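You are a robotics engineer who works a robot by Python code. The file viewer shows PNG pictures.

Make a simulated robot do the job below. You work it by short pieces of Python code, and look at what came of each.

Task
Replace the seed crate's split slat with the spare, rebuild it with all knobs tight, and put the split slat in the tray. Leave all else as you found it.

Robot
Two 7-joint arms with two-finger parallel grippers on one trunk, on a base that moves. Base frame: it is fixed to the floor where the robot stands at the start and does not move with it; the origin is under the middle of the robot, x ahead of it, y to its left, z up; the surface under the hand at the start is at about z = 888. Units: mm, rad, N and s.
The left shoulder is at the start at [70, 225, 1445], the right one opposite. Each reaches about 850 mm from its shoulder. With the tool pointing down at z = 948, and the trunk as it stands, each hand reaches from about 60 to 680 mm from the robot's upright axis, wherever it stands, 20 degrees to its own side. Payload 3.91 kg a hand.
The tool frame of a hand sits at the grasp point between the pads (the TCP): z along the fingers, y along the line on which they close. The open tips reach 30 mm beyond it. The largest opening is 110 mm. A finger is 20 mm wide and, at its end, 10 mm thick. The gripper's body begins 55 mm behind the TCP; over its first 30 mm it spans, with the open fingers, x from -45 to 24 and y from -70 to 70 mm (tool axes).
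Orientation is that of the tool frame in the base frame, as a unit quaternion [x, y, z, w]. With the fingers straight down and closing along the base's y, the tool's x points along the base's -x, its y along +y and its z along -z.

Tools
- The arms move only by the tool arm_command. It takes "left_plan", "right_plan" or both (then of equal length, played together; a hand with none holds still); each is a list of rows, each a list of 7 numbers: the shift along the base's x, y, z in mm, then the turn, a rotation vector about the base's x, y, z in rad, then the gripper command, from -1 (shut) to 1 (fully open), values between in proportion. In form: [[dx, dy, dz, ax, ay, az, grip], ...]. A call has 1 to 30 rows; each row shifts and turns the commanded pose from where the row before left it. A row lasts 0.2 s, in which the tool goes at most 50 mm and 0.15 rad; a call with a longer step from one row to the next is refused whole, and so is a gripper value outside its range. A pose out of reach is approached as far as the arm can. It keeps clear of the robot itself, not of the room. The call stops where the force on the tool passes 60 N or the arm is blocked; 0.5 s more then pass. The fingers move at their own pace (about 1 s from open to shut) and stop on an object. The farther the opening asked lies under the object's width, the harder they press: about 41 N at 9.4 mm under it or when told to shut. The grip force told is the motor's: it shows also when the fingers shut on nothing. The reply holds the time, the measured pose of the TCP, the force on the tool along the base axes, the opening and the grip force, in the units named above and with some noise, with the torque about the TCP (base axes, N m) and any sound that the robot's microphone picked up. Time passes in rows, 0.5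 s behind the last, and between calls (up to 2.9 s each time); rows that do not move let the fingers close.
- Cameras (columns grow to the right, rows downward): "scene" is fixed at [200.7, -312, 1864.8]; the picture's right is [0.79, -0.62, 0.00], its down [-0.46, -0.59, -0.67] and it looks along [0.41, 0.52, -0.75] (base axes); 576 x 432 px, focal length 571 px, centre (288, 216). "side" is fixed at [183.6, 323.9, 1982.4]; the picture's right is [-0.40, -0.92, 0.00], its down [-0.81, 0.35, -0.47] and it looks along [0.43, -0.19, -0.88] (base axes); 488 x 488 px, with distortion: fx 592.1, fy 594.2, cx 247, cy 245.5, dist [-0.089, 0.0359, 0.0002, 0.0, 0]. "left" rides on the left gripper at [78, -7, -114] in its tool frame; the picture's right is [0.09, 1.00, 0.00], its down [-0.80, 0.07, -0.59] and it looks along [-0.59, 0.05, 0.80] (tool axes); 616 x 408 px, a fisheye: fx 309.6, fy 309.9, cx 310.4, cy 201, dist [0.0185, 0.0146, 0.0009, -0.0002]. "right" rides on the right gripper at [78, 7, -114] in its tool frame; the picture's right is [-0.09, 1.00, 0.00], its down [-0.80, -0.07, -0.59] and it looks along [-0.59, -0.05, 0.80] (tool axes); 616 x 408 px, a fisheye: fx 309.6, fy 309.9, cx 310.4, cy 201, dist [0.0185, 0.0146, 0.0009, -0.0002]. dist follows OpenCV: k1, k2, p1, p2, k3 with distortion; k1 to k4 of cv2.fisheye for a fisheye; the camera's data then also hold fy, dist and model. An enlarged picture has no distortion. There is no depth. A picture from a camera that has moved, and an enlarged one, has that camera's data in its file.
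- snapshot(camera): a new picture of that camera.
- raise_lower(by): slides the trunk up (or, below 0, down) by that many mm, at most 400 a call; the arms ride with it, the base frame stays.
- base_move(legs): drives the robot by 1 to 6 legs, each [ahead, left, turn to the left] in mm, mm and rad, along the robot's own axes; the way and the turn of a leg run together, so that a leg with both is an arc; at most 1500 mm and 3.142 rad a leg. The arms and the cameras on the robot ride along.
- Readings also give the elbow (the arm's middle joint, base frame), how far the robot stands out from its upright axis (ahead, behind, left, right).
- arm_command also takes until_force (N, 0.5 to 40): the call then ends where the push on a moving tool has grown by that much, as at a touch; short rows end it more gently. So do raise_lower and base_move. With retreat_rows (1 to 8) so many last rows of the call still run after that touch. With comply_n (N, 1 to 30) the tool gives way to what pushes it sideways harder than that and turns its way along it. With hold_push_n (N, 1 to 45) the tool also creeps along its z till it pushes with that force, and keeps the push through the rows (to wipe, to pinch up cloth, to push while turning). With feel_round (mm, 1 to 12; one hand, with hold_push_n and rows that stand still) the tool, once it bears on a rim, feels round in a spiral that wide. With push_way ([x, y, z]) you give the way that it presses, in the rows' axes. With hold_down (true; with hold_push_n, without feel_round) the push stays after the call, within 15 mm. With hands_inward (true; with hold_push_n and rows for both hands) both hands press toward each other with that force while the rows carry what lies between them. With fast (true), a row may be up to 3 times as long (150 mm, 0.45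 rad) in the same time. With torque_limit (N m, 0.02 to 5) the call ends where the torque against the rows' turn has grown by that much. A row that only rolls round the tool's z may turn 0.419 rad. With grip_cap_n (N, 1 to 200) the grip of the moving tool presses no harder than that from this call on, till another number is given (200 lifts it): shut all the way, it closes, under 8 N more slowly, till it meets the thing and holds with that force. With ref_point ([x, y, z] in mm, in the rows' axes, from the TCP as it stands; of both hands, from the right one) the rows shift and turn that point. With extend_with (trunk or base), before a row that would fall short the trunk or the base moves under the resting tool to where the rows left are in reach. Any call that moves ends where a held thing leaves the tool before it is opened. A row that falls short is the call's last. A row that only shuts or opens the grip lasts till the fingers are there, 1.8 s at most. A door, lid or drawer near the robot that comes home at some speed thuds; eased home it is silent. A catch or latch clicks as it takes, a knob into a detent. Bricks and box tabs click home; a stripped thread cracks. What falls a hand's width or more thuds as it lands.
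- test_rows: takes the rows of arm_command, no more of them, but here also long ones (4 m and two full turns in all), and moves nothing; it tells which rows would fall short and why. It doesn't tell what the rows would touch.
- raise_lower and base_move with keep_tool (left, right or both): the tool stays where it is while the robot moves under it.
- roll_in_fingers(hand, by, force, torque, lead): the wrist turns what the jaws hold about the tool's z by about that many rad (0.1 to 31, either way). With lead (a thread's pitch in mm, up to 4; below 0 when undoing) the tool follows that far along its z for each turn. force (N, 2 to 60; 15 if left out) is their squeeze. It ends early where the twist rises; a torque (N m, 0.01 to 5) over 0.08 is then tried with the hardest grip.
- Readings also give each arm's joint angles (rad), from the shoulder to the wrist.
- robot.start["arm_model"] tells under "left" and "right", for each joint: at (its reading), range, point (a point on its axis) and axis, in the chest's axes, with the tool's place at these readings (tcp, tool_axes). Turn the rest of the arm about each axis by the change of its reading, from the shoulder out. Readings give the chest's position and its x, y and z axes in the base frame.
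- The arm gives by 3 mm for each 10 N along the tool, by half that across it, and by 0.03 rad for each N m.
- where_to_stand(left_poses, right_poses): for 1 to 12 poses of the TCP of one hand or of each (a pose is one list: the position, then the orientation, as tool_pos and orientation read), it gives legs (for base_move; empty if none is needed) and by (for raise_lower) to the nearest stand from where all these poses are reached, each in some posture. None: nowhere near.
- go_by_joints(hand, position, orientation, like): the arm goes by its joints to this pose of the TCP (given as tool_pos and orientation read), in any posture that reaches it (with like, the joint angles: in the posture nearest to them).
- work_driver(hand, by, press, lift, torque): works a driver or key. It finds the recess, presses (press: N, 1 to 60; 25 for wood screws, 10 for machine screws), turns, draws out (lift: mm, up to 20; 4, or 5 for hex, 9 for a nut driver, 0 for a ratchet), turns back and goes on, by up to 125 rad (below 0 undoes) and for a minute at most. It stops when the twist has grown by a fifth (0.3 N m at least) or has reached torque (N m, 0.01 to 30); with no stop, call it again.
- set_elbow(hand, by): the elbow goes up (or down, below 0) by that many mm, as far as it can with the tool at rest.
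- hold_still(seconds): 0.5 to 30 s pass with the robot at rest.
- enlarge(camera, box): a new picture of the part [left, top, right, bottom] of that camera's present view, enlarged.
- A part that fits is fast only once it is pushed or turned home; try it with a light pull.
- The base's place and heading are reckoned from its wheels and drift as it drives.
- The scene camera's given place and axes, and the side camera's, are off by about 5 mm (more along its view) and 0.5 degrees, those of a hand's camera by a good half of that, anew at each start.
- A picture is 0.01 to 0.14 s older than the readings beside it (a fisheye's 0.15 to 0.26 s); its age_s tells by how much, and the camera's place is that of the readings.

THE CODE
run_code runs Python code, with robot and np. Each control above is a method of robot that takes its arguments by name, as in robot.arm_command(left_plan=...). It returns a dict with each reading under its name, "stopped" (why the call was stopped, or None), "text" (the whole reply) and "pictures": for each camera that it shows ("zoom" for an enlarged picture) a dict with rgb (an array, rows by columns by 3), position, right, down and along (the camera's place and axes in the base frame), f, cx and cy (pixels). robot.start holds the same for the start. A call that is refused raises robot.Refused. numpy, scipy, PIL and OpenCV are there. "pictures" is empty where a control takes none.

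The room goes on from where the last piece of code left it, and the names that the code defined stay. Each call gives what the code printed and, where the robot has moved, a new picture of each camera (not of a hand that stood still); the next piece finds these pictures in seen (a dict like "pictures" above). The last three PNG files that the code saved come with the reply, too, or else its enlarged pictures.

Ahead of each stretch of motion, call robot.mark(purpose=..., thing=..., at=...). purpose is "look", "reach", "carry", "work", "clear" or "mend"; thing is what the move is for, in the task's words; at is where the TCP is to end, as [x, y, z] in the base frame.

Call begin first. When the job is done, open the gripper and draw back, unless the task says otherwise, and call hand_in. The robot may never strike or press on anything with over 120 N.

Request:
begin()

```text
The code runs in /workdir/runs/start0.
clock: 0.0
left_tool_pos: [457.2, 389.4, 1080.7]
left_orientation: [0.0, 1.0, 0.0, -0.001]
left_contact_force: [0.4, -0.2, 0.4]
left_ft_torque: [0.03, 0.0, -0.01]
left_grip_width: 109.9
left_gripper_force: 0.1
left_joint angles: [1.405, 1.187, -1.677, 1.625, -1.312, -0.079, 2.004]
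left_elbow: [199.2, 493.1, 1420.6]
right_tool_pos: [435.1, -79.8, 1060.0]
right_orientation: [0.0, 1.0, 0.0, 0.0]
right_contact_force: [-0.4, 0.4, -0.3]
right_ft_torque: [0.02, -0.01, 0.01]
right_grip_width: 110.2
right_gripper_force: 0.0
right_joint angles: [0.051, -0.136, -0.243, 1.826, -0.351, -1.925, 0.581]
right_elbow: [104.0, -178.6, 1150.1]
trunk travel left (down, up): [-940.0, 0.0]
robot x, y, heading: [2.1, 0.7, -0.003]
stands out: [510.0, 265.0, 564.0, 284.0]
chest position: [5.4, 2.0, 1444.5]
chest axes: [[1.0, 0.0, -0.0034], [0.0, 1.0, -0.0018], [0.0034, 0.0018, 1.0]]
at 0 s; pictures: scene, right, left, side
```

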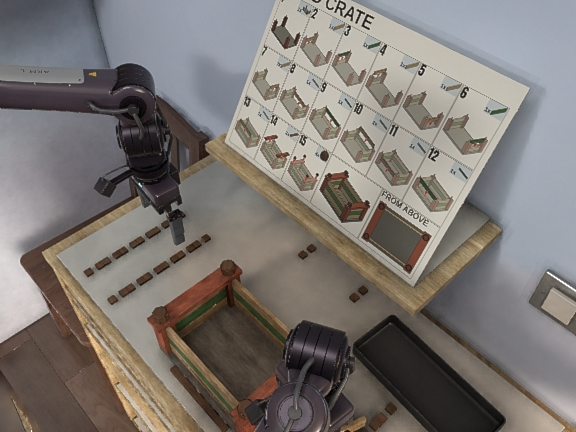

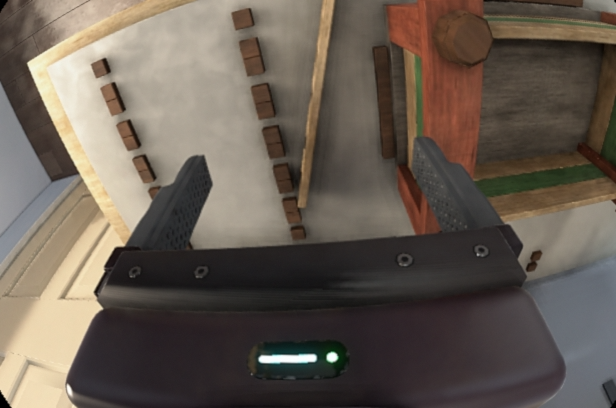

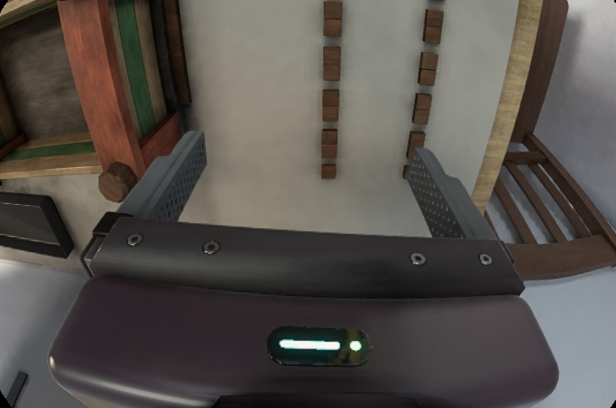

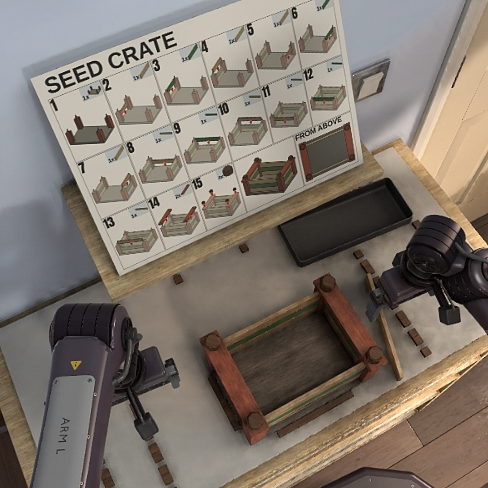

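```python
from PIL import Image
import os
print(robot.start.keys())
def save(p,name):
    Image.fromarray(p['rgb']).save(name)
r=robot.enlarge(camera='side',box=[20,0,200,180]); print(r['text']); save(r['pictures']['zoom'],'a.png')
r=robot.enlarge(camera='side',box=[180,0,380,200]); save(r['pictures']['zoom'],'b.png')
r=robot.enlarge(camera='side',box=[90,130,370,290]); save(r['pictures']['zoom'],'c.png')
print({k:v for k,v in r['pictures']['zoom'].items() if k!='rgb'}, r['pictures']['zoom']['rgb'].shape)
```

```text
dict_keys(['stopped', 'text', 'clock', 'left_tool_pos', 'left_orientation', 'left_contact_force', 'left_ft_torque', 'left_grip_width', 'left_gripper_force', 'left_joint angles', 'left_elbow', 'right_tool_pos', 'right_orientation', 'right_contact_force', 'right_ft_torque', 'right_grip_width', 'right_gripper_force', 'right_joint angles', 'right_elbow', 'trunk travel left (down, up)', 'robot x, y, heading', 'stands out', 'chest position', 'chest axes', 'pictures', 'arm_model'])
2.62 times; it has an f, cx and cy of its own
{'position': array([ 183.6,  323.9, 1982.4]), 'right': array([-0.3977, -0.9175,  0.    ]), 'down': array([-0.8085,  0.3504, -0.4728]), 'along': array([ 0.4338, -0.188 , -0.8812]), 'f': 1023.2, 'cx': 273.8, 'cy': 305.8, 'age_s': 0.031} (488, 488, 3)
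at 0 s; pictures: a.png, b.png, c.png
```

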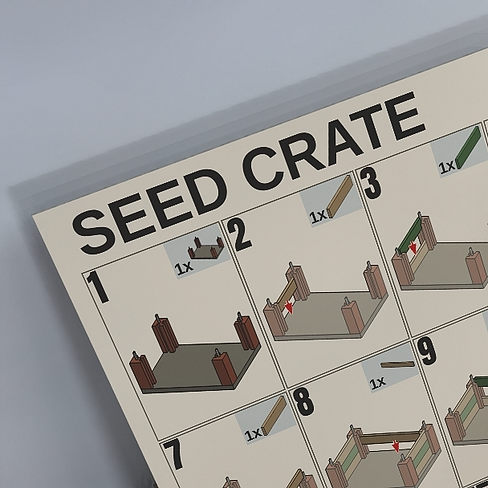

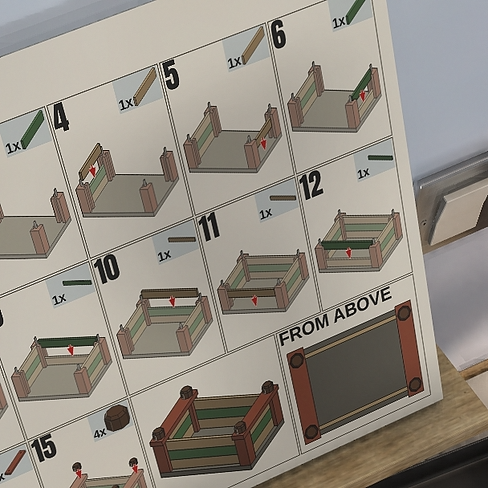

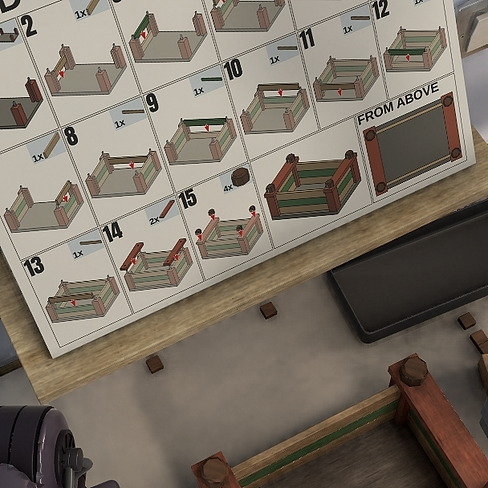

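```python
r=robot.enlarge(camera='side',box=[190,260,410,460]); save(r['pictures']['zoom'],'a.png')
r=robot.enlarge(camera='scene',box=[130,245,330,432]); save(r['pictures']['zoom'],'b.png')
r=robot.enlarge(camera='side',box=[105,160,265,270]); save(r['pictures']['zoom'],'c.png')
```

```text
at 0 s; pictures: a.png, b.png, c.png
```

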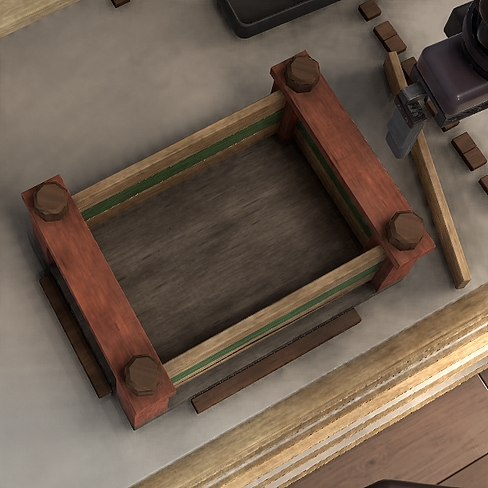

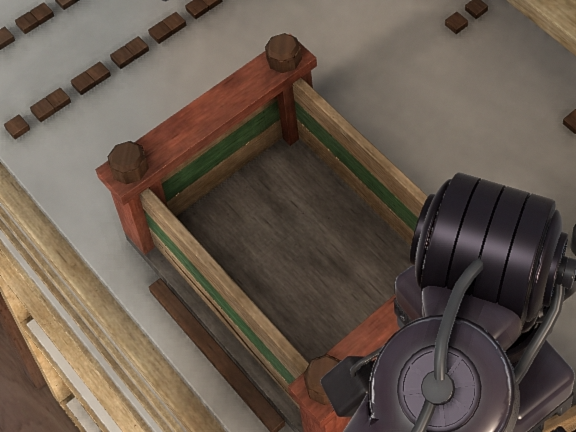

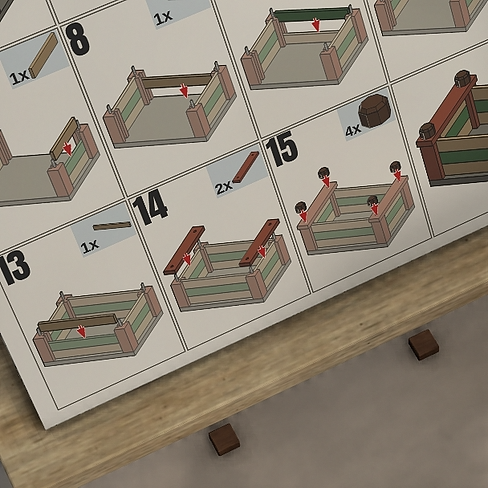

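```python
r=robot.enlarge(camera='side',box=[255,355,375,445]); save(r['pictures']['zoom'],'a.png')
r=robot.enlarge(camera='scene',box=[160,330,260,420]); save(r['pictures']['zoom'],'b.png')
r=robot.enlarge(camera='side',box=[215,290,335,380]); save(r['pictures']['zoom'],'c.png')
```

```text
at 0 s; pictures: a.png, b.png, c.png
```

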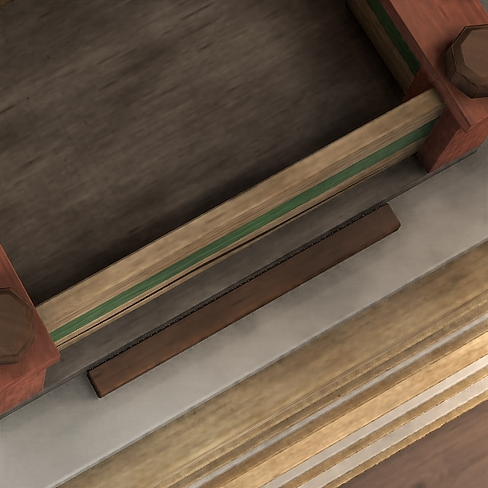

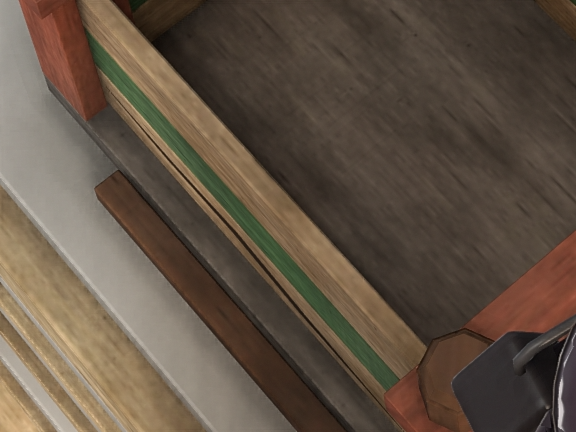

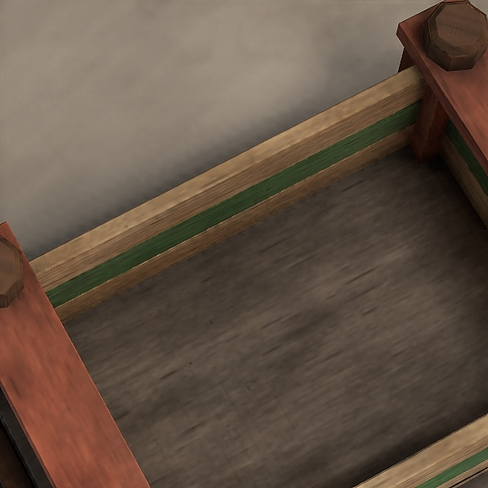

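```python
r=robot.enlarge(camera='side',box=[330,230,460,390]); save(r['pictures']['zoom'],'a.png')
r=robot.enlarge(camera='scene',box=[60,190,240,330]); save(r['pictures']['zoom'],'b.png')
r=robot.enlarge(camera='scene',box=[280,230,540,432]); save(r['pictures']['zoom'],'c.png')
for k,p in robot.start['pictures'].items():
    print(k,{kk:v for kk,v in p.items() if kk!='rgb'})
print(robot.start['arm_model'])
```

```text
scene {'position': array([ 200.7, -312. , 1864.8]), 'right': array([ 0.7852, -0.6193,  0.    ]), 'down': array([-0.4618, -0.5854, -0.6664]), 'along': array([ 0.4127,  0.5232, -0.7456]), 'f': 570.6, 'cx': 288.0, 'cy': 216.0, 'age_s': 0.05}
right {'position': array([ 358.9,  -71.8, 1172.6]), 'right': array([ 0.0867,  0.9962, -0.0027]), 'down': array([ 0.8018, -0.0683,  0.5937]), 'along': array([ 0.5912, -0.0536, -0.8047]), 'f': 309.6, 'cx': 310.4, 'cy': 201.0, 'fy': 309.9, 'dist': array([ 0.0185,  0.0146,  0.0009, -0.0002]), 'model': 'fisheye', 'age_s': 0.157}
left {'position': array([ 379.5,  383.6, 1194.5]), 'right': array([-8.97e-02,  9.96e-01, -6.00e-04]), 'down': array([0.8016, 0.0725, 0.5934]), 'along': array([ 0.5911,  0.0527, -0.8049]), 'f': 309.6, 'cx': 310.4, 'cy': 201.0, 'fy': 309.9, 'dist': array([ 0.0185,  0.0146,  0.0009, -0.0002]), 'model': 'fisheye', 'age_s': 0.191}
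side {'position': array([ 183.6,  323.9, 1982.4]), 'right': array([-0.3977, -0.9175,  0.    ]), 'down': array([-0.8085,  0.3504, -0.4728]), 'along': array([ 0.4338, -0.188 , -0.8812]), 'f': 592.1, 'cx': 247.0, 'cy': 245.5, 'fy': 594.2, 'dist': array([-0.089 ,  0.0359,  0.0002,  0.    ,  0.    ]), 'model': 'radial', 'age_s': 0.031}
{'left': {'at': [1.40447, 1.18647, -1.67761, 1.6249, -1.31179, -0.07767, 2.00311], 'range': [[-1.15192, 2.96706], [-0.40143, 2.56563], [-2.56563, 2.56563], [0.03491, 2.51327], [-1.46608, 1.46608], [-2.00713, 2.00713], [-3.00197, 3.00197]], 'point': [[65.1, 152.4, 0.7], [65.1, 222.4, 0.8], [98.4, 305.9, -4.5], [193.9, 493.1, -22.0], [450.5, 391.0, -95.2], [448.5, 385.9, -170.0], [448.8, 386.1, -225.0]], 'axis': [[0.0, -1.0, -0.0018], [0.1621, -0.0018, 0.9868], [-0.37, -0.9272, 0.0591], [-0.2587, 0.0417, -0.9651], [-0.4177, -0.9057, 0.0729], [-0.9082, 0.4185, -0.0039], [-0.0055, -0.0027, 1.0]], 'slides': [False, False, False, False, False, False, False], 'tcp': [449.5, 386.4, -360.0], 'tool_axes': [[-1.0, -0.0005, -0.0055], [-0.0005, 1.0, 0.0027], [0.0055, 0.0027, -1.0]]}, 'right': {'at': [0.05044, -0.13614, -0.24243, 1.82544, -0.35099, -1.92527, 0.58102], 'range': [[-1.15192, 2.96706], [-0.40143, 2.56563], [-2.56563, 2.56563], [0.03491, 2.51327], [-1.46608, 1.46608], [-2.00713, 2.00713], [-3.00197, 3.00197]], 'point': [[65.1, -157.6, 0.1], [65.1, -227.6, 0.0], [69.9, -215.2, -89.0], [100.5, -181.6, -295.0], [369.4, -122.1, -219.2], [428.0, -83.5, -192.7], [428.4, -83.4, -247.7]], 'axis': [[0.0, -1.0, -0.0018], [-0.9985, 0.0001, -0.0538], [0.0533, 0.1374, -0.9891], [0.2467, -0.9616, -0.1203], [0.2954, 0.1928, -0.9357], [0.549, -0.8358, 0.0011], [0.0057, 0.0025, -1.0]], 'slides': [False, False, False, False, False, False, False], 'tcp': [429.1, -83.0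, -382.7], 'tool_axes': [[-1.0, -0.0001, -0.0057], [-0.0001, 1.0, 0.0025], [0.0057, 0.0025, -1.0]]}}
at 0 s; pictures: a.png, b.png, c.png
```

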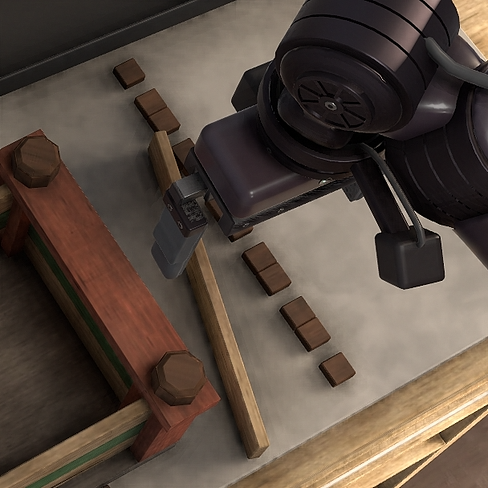

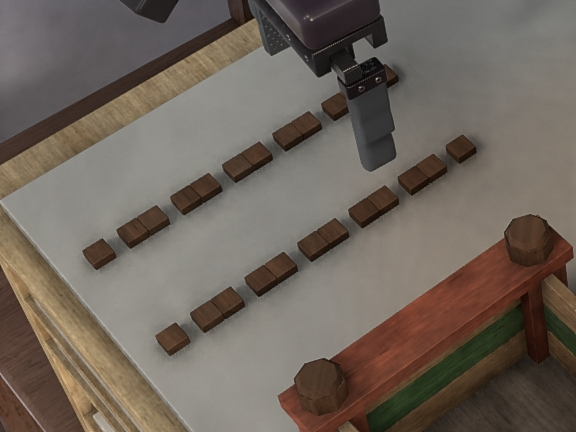

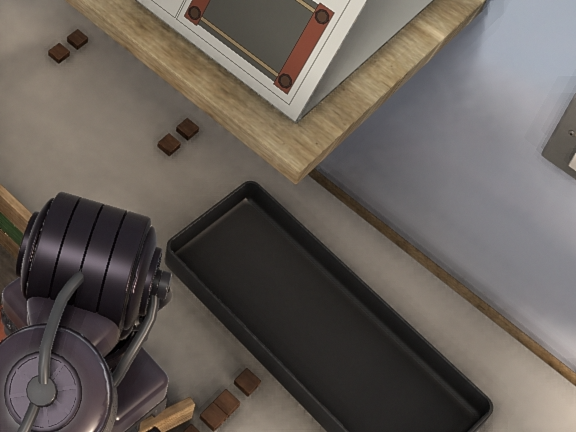

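```python
import cv2
from scipy.spatial.transform import Rotation as Rot
from scipy.optimize import least_squares
def camR(p):
    return np.array([p['right'],p['down'],p['along']],float)
def proj(p,X):
    X=np.atleast_2d(np.array(X,float))
    c=(X-p['position'])@camR(p).T
    f=p['f'];fy=p.get('fy',f); m=p.get('model')
    if m=='fisheye':
        r=np.hypot(c[:,0],c[:,1]); th=np.arctan2(r,c[:,2]); k=p['dist']
        td=th*(1+k[0]*th**2+k[1]*th**4+k[2]*th**6+k[3]*th**8)
        s=td/np.maximum(r,1e-9); x=c[:,0]*s;y=c[:,1]*s
    else:
        x=c[:,0]/c[:,2];y=c[:,1]/c[:,2]
        if m=='radial':
            k1,k2,p1,p2,k3=p['dist'];r2=x*x+y*y;s=1+k1*r2+k2*r2**2+k3*r2**3
            x,y=x*s+2*p1*x*y+p2*(r2+2*x*x),y*s+p1*(r2+2*y*y)+2*p2*x*y
    return np.stack([x*f+p['cx'],y*fy+p['cy']],1)
def ray(p,uv):
    f=p['f'];fy=p.get('fy',f); m=p.get('model')
    x=(uv[0]-p['cx'])/f;y=(uv[1]-p['cy'])/fy
    if m=='fisheye':
        td=np.hypot(x,y);th=td;k=p['dist']
        for _ in range(20): th=td/(1+k[0]*th**2+k[1]*th**4+k[2]*th**6+k[3]*th**8)
        d=np.array([x/max(td,1e-9)*np.sin(th),y/max(td,1e-9)*np.sin(th),np.cos(th)])
    elif m=='radial':
        k1,k2,p1,p2,k3=p['dist'];xu,yu=x,y
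        for _ in range(20):
            r2=xu*xu+yu*yu;s=1+k1*r2+k2*r2**2+k3*r2**3
            xu,yu=(x-2*p1*xu*yu-p2*(r2+2*xu*xu))/s,(y-p1*(r2+2*yu*yu)-2*p2*xu*yu)/s
        d=np.array([xu,yu,1])
    else: d=np.array([x,y,1])
    d=camR(p).T@d
    return np.array(p['position'],float),d/np.linalg.norm(d)
def onz(p,uv,z):
    o,d=ray(p,uv);return o+d*(z-o[2])/d[2]
def tri(*obs):
    A=np.zeros((3,3));b=np.zeros(3);R=[]
    for p,uv in obs:
        o,d=ray(p,uv);M=np.eye(3)-np.outer(d,d);A+=M;b+=M@o;R.append((o,M))
    X=np.linalg.solve(A,b)
    return X.round(1),[round(float(np.linalg.norm(M@(X-o))),1) for o,M in R]
def ortho(p,z,x0,x1,y0,y1,s=1.0,grid=50):
    # image up = +x, left = +y
    xs=np.arange(x1,x0,-1/s);ys=np.arange(y1,y0,-1/s)
    XX,YY=np.meshgrid(xs,ys,indexing='ij')
    uv=proj(p,np.stack([XX.ravel(),YY.ravel(),np.full(XX.size,z)],1)).astype(np.float32)
    im=cv2.remap(p['rgb'],uv[:,0].reshape(XX.shape),uv[:,1].reshape(XX.shape),cv2.INTER_CUBIC)
    im=np.ascontiguousarray(im)
    if grid:
        ov=im.copy()
        for x in np.arange(np.ceil(x0/grid)*grid,x1,grid):
            r=int(round((x1-x)*s));cv2.line(ov,(0,r),(im.shape[1],r),(0,255,255),1)
        for y in np.arange(np.ceil(y0/grid)*grid,y1,grid):
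            c=int(round((y1-y)*s));cv2.line(ov,(c,0),(c,im.shape[0]),(0,255,255),1)
        im=cv2.addWeighted(im,0.75,ov,0.25,0)
        for x in np.arange(np.ceil(x0/grid)*grid,x1,grid):
            r=int(round((x1-x)*s));cv2.putText(im,str(int(x)),(2,r-2),0,0.35,(255,255,0),1)
        for y in np.arange(np.ceil(y0/grid)*grid,y1,grid):
            c=int(round((y1-y)*s));cv2.putText(im,str(int(y)),(c+2,10),0,0.35,(255,255,0),1)
    return im
def sv(im,name): Image.fromarray(im).save(name)
S0=robot.start['pictures']
sv(ortho(S0['side'],888,230,900,-450,650,1.0),'a.png')
sv(ortho(S0['scene'],888,230,900,-450,650,1.0),'b.png')
sv(ortho(S0['right'],888,230,900,-450,650,1.0),'c.png')
```

```text
at 0 s; pictures: a.png, b.png, c.png
```

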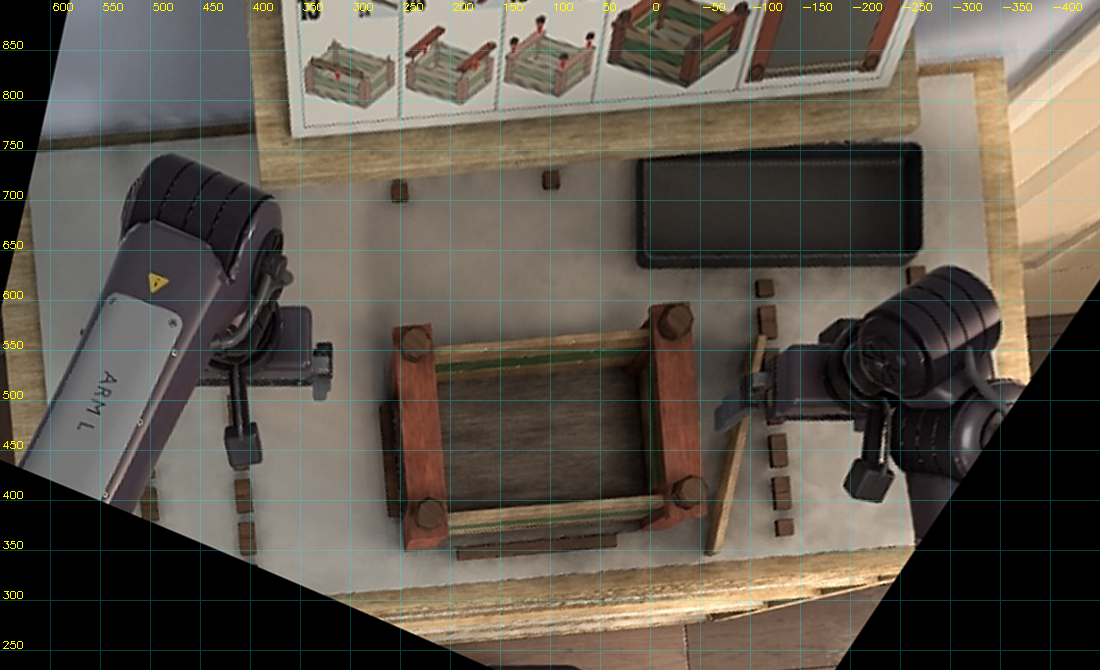

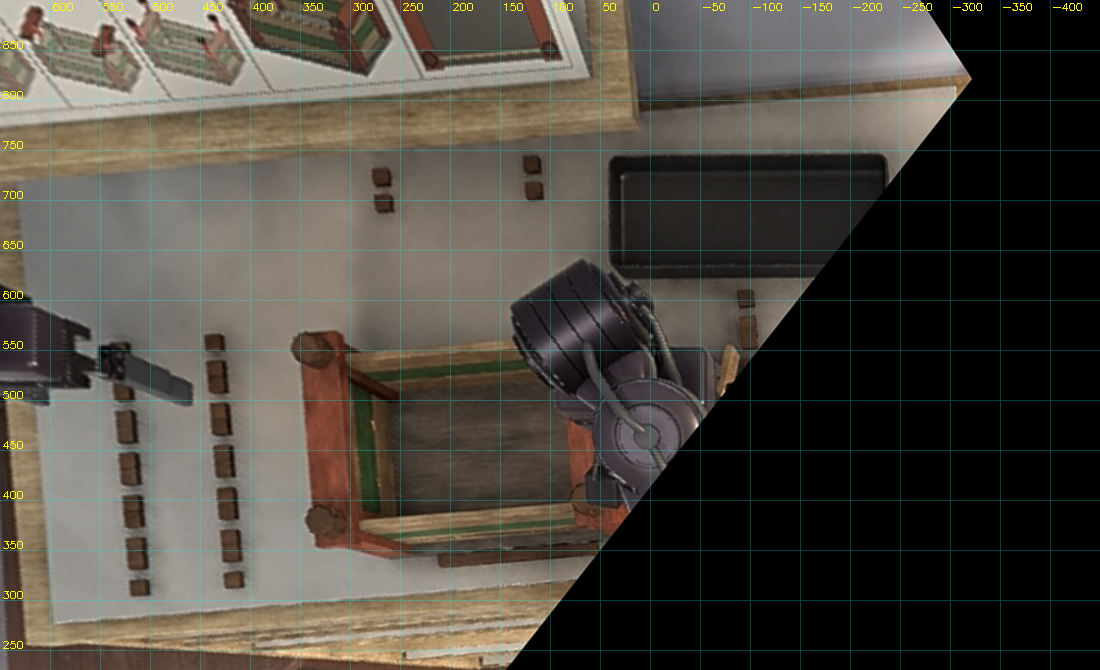

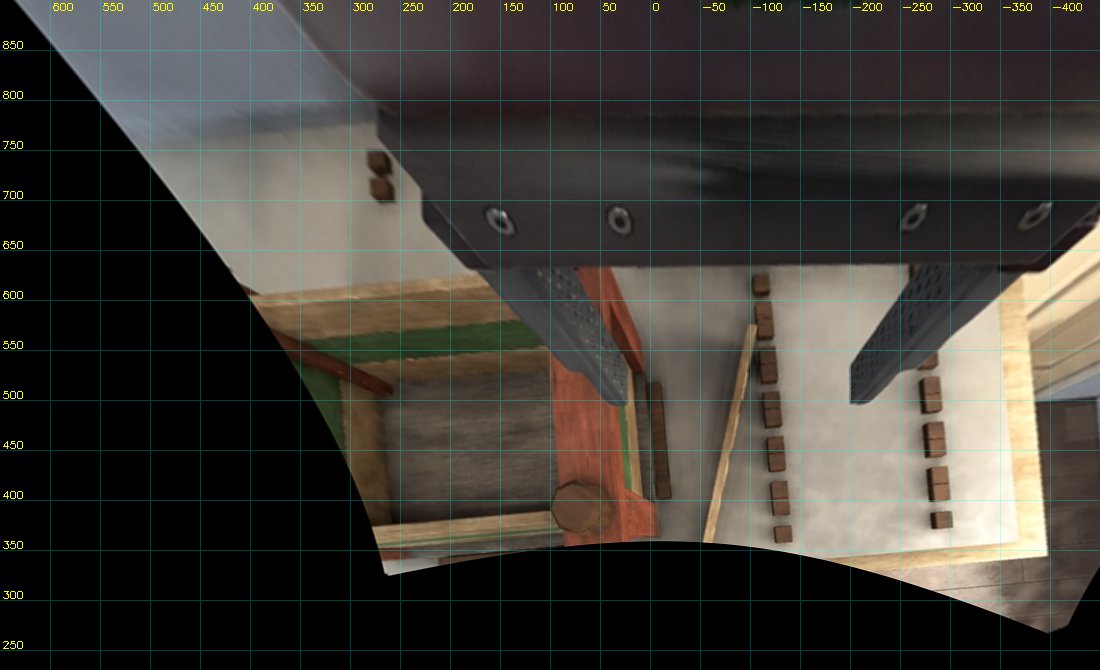

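```python
Z={}
def zoom(cam,box,name=None,up=1):
    r=robot.enlarge(camera=cam,box=box);p=r['pictures']['zoom']
    if name:
        Z[name]=p
        im=p['rgb']
        if up!=1: im=cv2.resize(im,None,fx=up,fy=up,interpolation=cv2.INTER_CUBIC)
        sv(im,name+'.png')
    return p
p=zoom('right',[340,0,616,240],'r1',1.5);print({k:v for k,v in p.items() if k!='rgb'},p['rgb'].shape)
p=zoom('right',[60,0,360,250],'r2',1.5);print({k:v for k,v in p.items() if k!='rgb'},p['rgb'].shape)
p=zoom('left',[0,0,260,240],'l1',1.5);print({k:v for k,v in p.items() if k!='rgb'},p['rgb'].shape)
```

```text
{'position': array([ 358.9,  -71.8, 1172.6]), 'right': array([ 0.0867,  0.9962, -0.0027]), 'down': array([ 0.8018, -0.0683,  0.5937]), 'along': array([ 0.5912, -0.0536, -0.8047]), 'f': 264.7, 'cx': 48.2, 'cy': 567.4, 'age_s': 0.157} (616, 616, 3)
{'position': array([ 358.9,  -71.8, 1172.6]), 'right': array([ 0.0867,  0.9962, -0.0027]), 'down': array([ 0.8018, -0.0683,  0.5937]), 'along': array([ 0.5912, -0.0536, -0.8047]), 'f': 437.4, 'cx': 534.3, 'cy': 478.1, 'age_s': 0.157} (616, 616, 3)
{'position': array([ 379.5,  383.6, 1194.5]), 'right': array([-8.97e-02,  9.96e-01, -6.00e-04]), 'down': array([0.8016, 0.0725, 0.5934]), 'along': array([ 0.5911,  0.0527, -0.8049]), 'f': 264.4, 'cx': 566.8, 'cy': 566.8, 'age_s': 0.191} (616, 616, 3)
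at 0 s; pictures: r1.png, r2.png, l1.png
```

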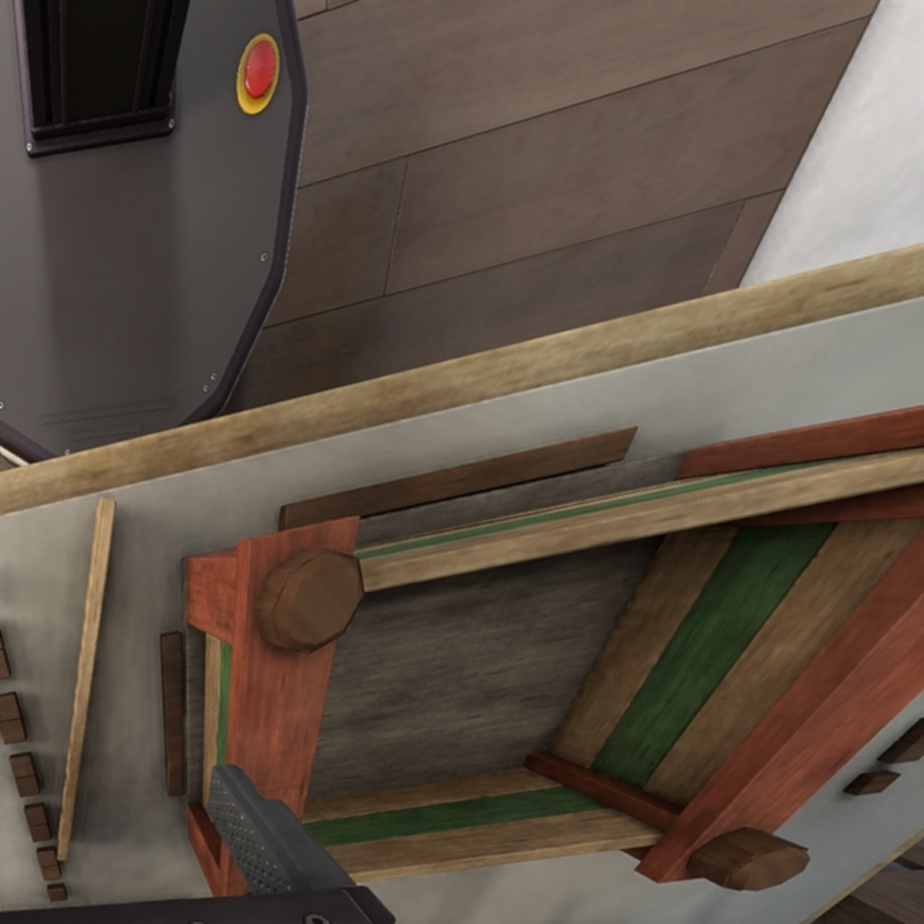

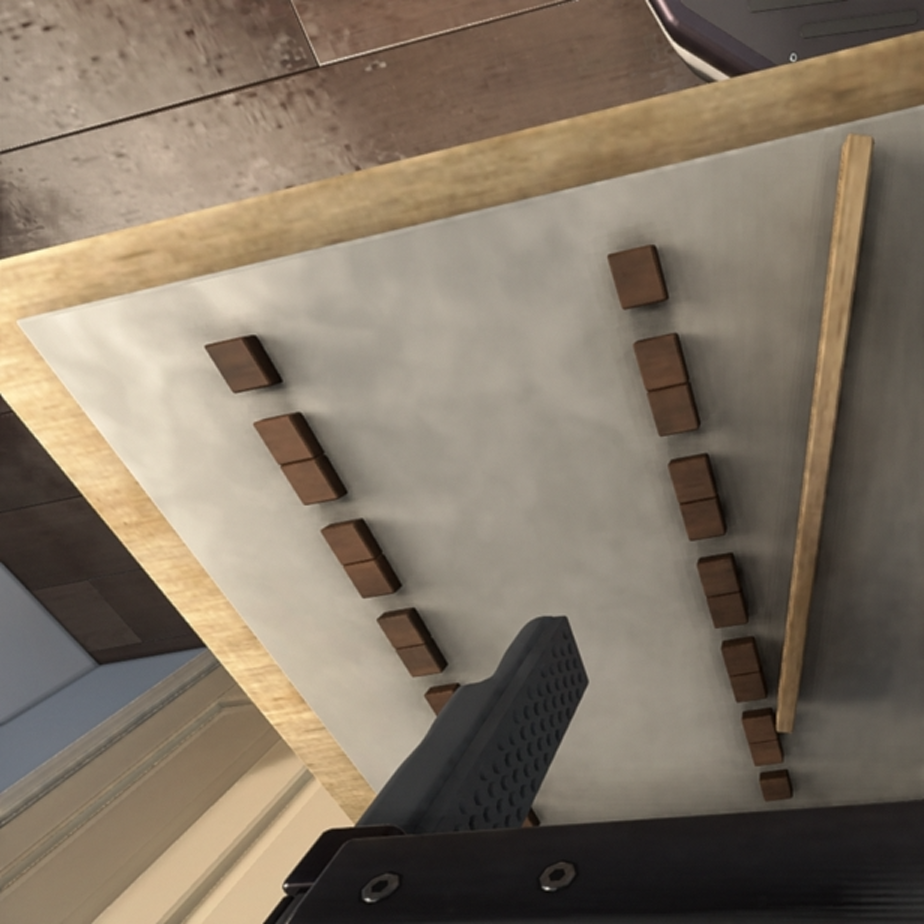

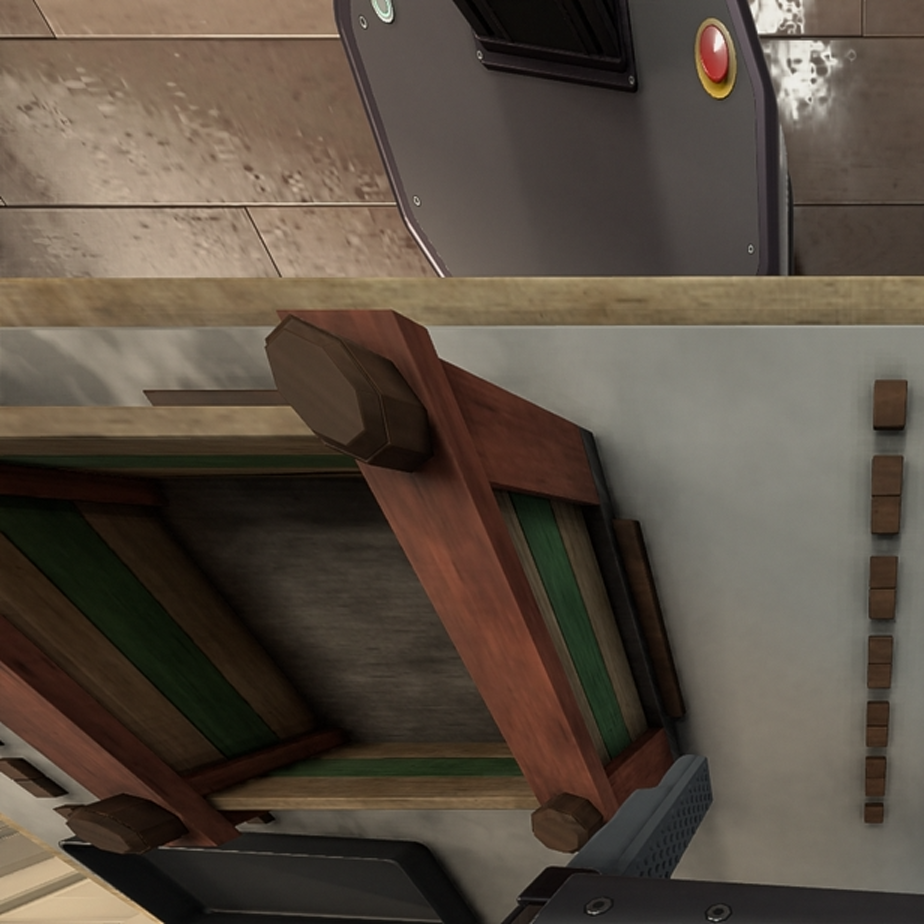

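```python
p=zoom('side',[185,320,295,455],'s1',2)
p=zoom('side',[295,262,405,395],'s2',2)
p=zoom('scene',[140,248,255,340],'c1',1.6)
print(Z['s1']['rgb'].shape,Z['c1']['rgb'].shape)
```

```text
(488, 488, 3) (432, 576, 3)
at 0 s; pictures: s1.png, s2.png, c1.png
```

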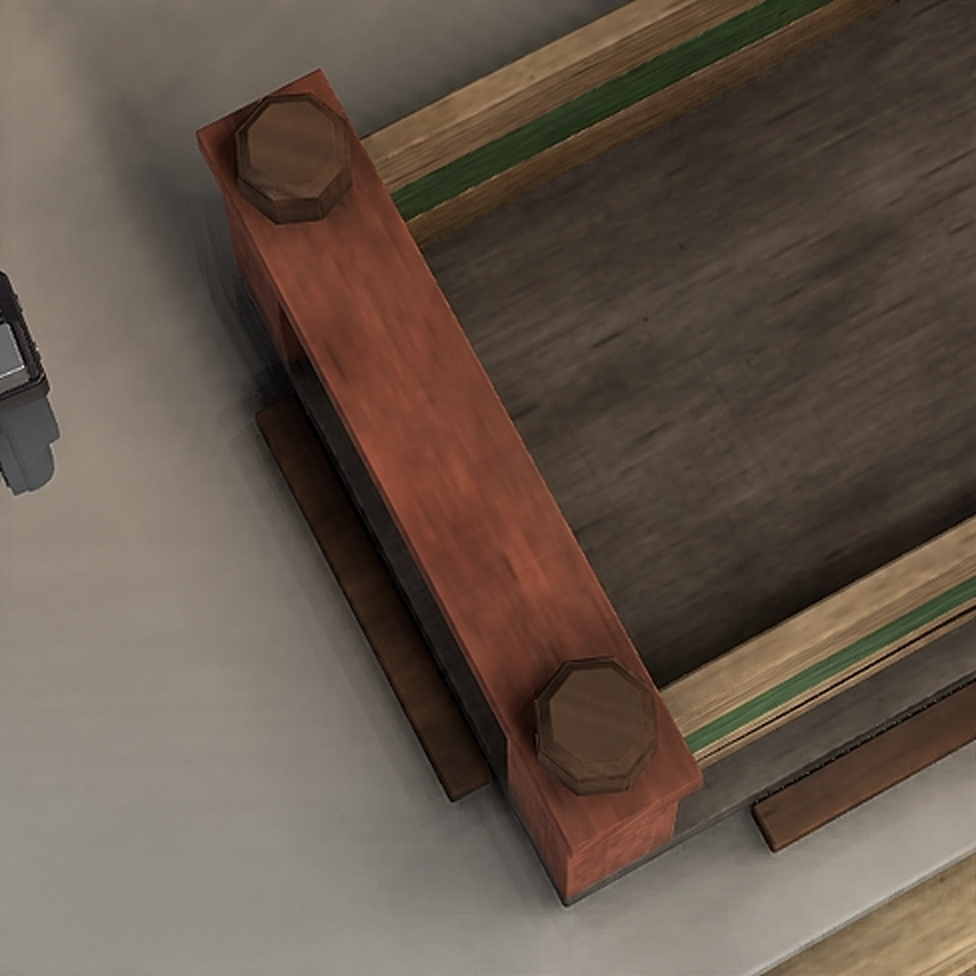

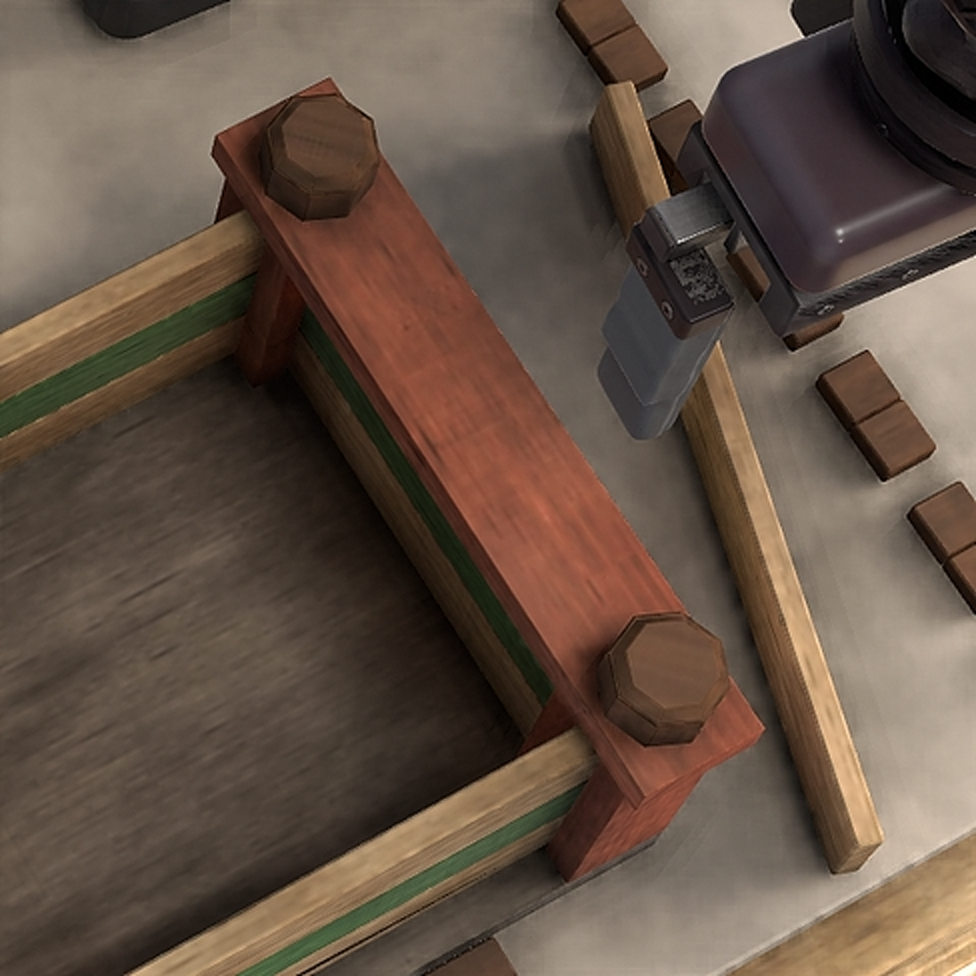

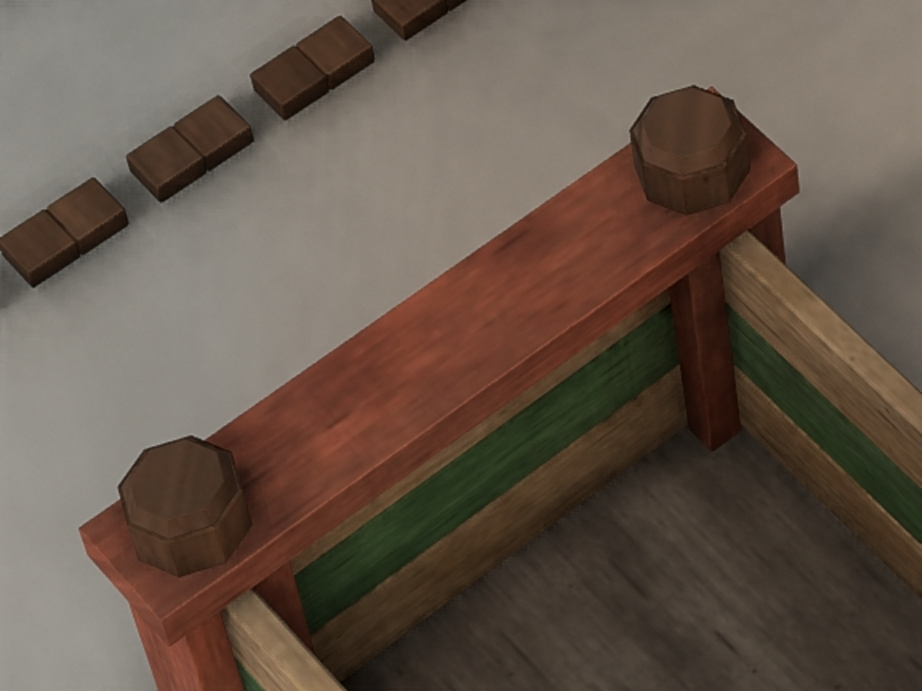

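```python
p=zoom('scene',[75,205,220,315],'c2',1.6)
p=zoom('left',[270,0,470,200],'l2',1.5)
p=zoom('side',[90,385,200,488],'s3',2)
```

```text
at 0 s; pictures: c2.png, l2.png, s3.png
```

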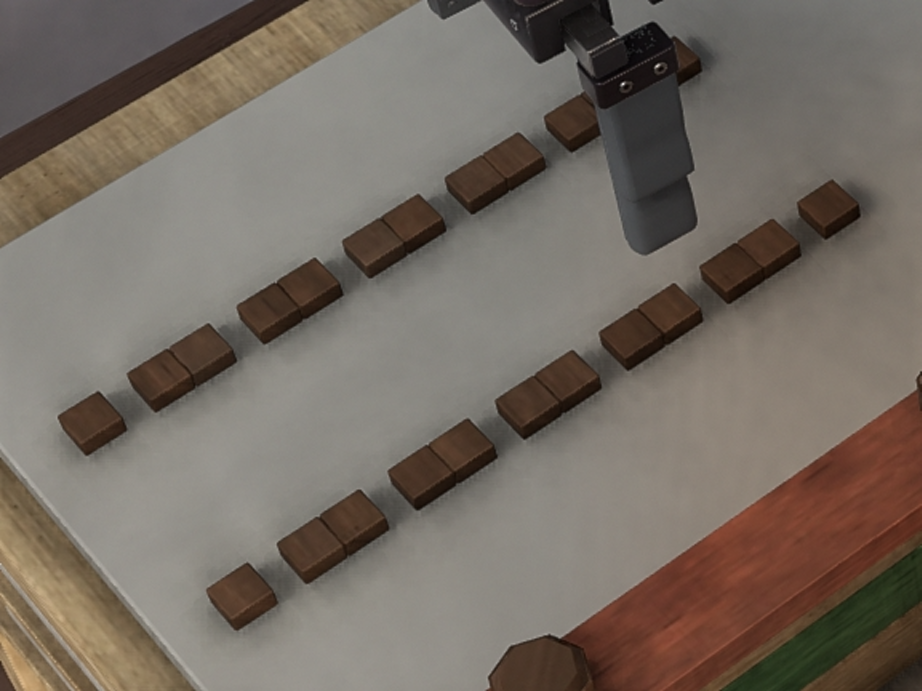

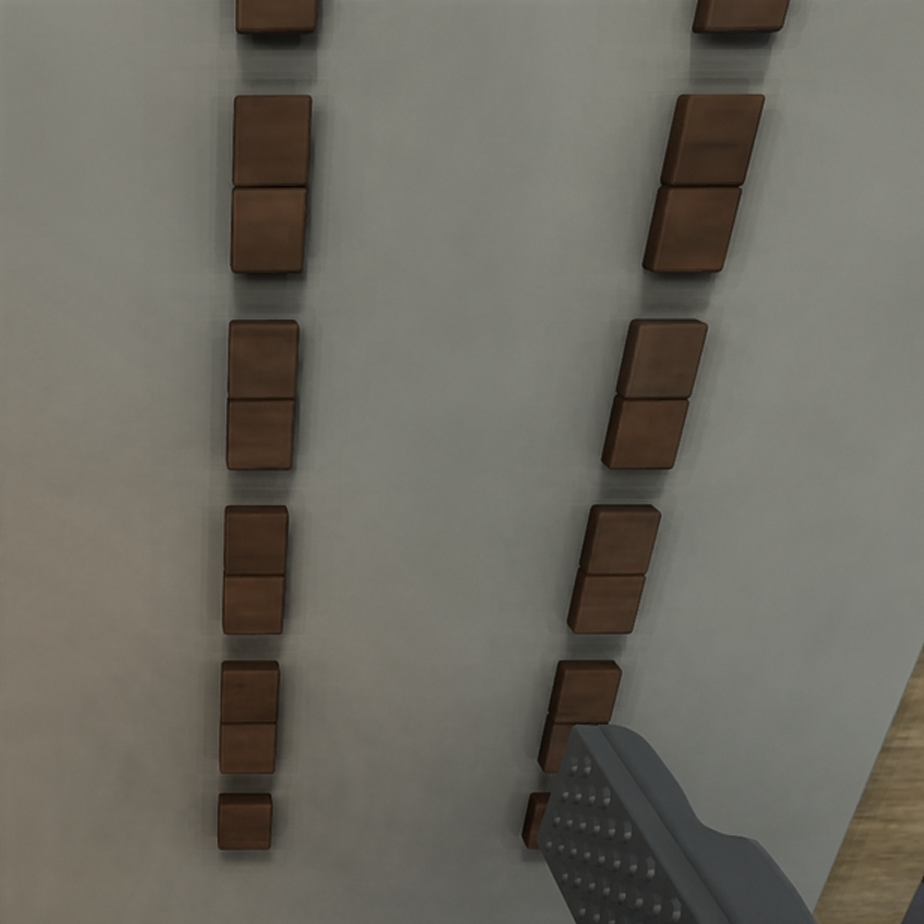

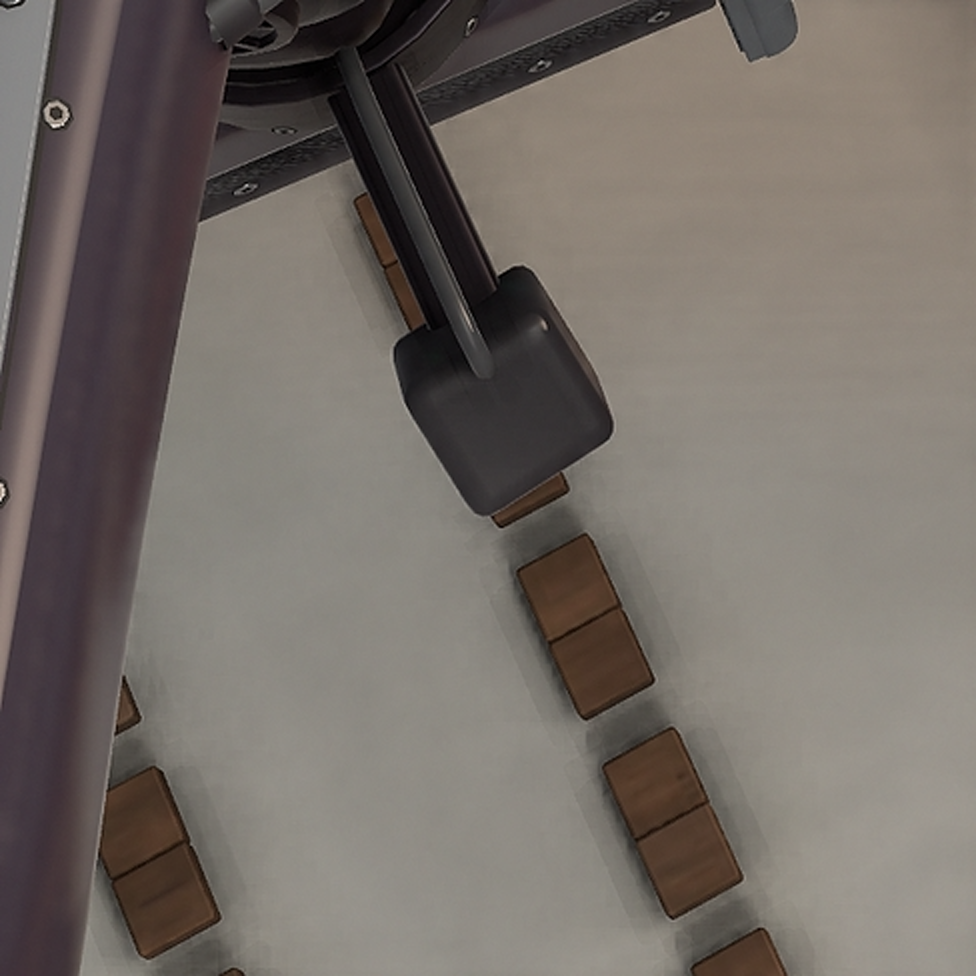

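```python
p=zoom('side',[335,240,455,385],'s4',2)
p=zoom('scene',[285,235,420,432],'c3',2)
p=zoom('side',[160,170,420,300],'s5',2)
```

```text
at 0 s; pictures: s4.png, c3.png, s5.png
```

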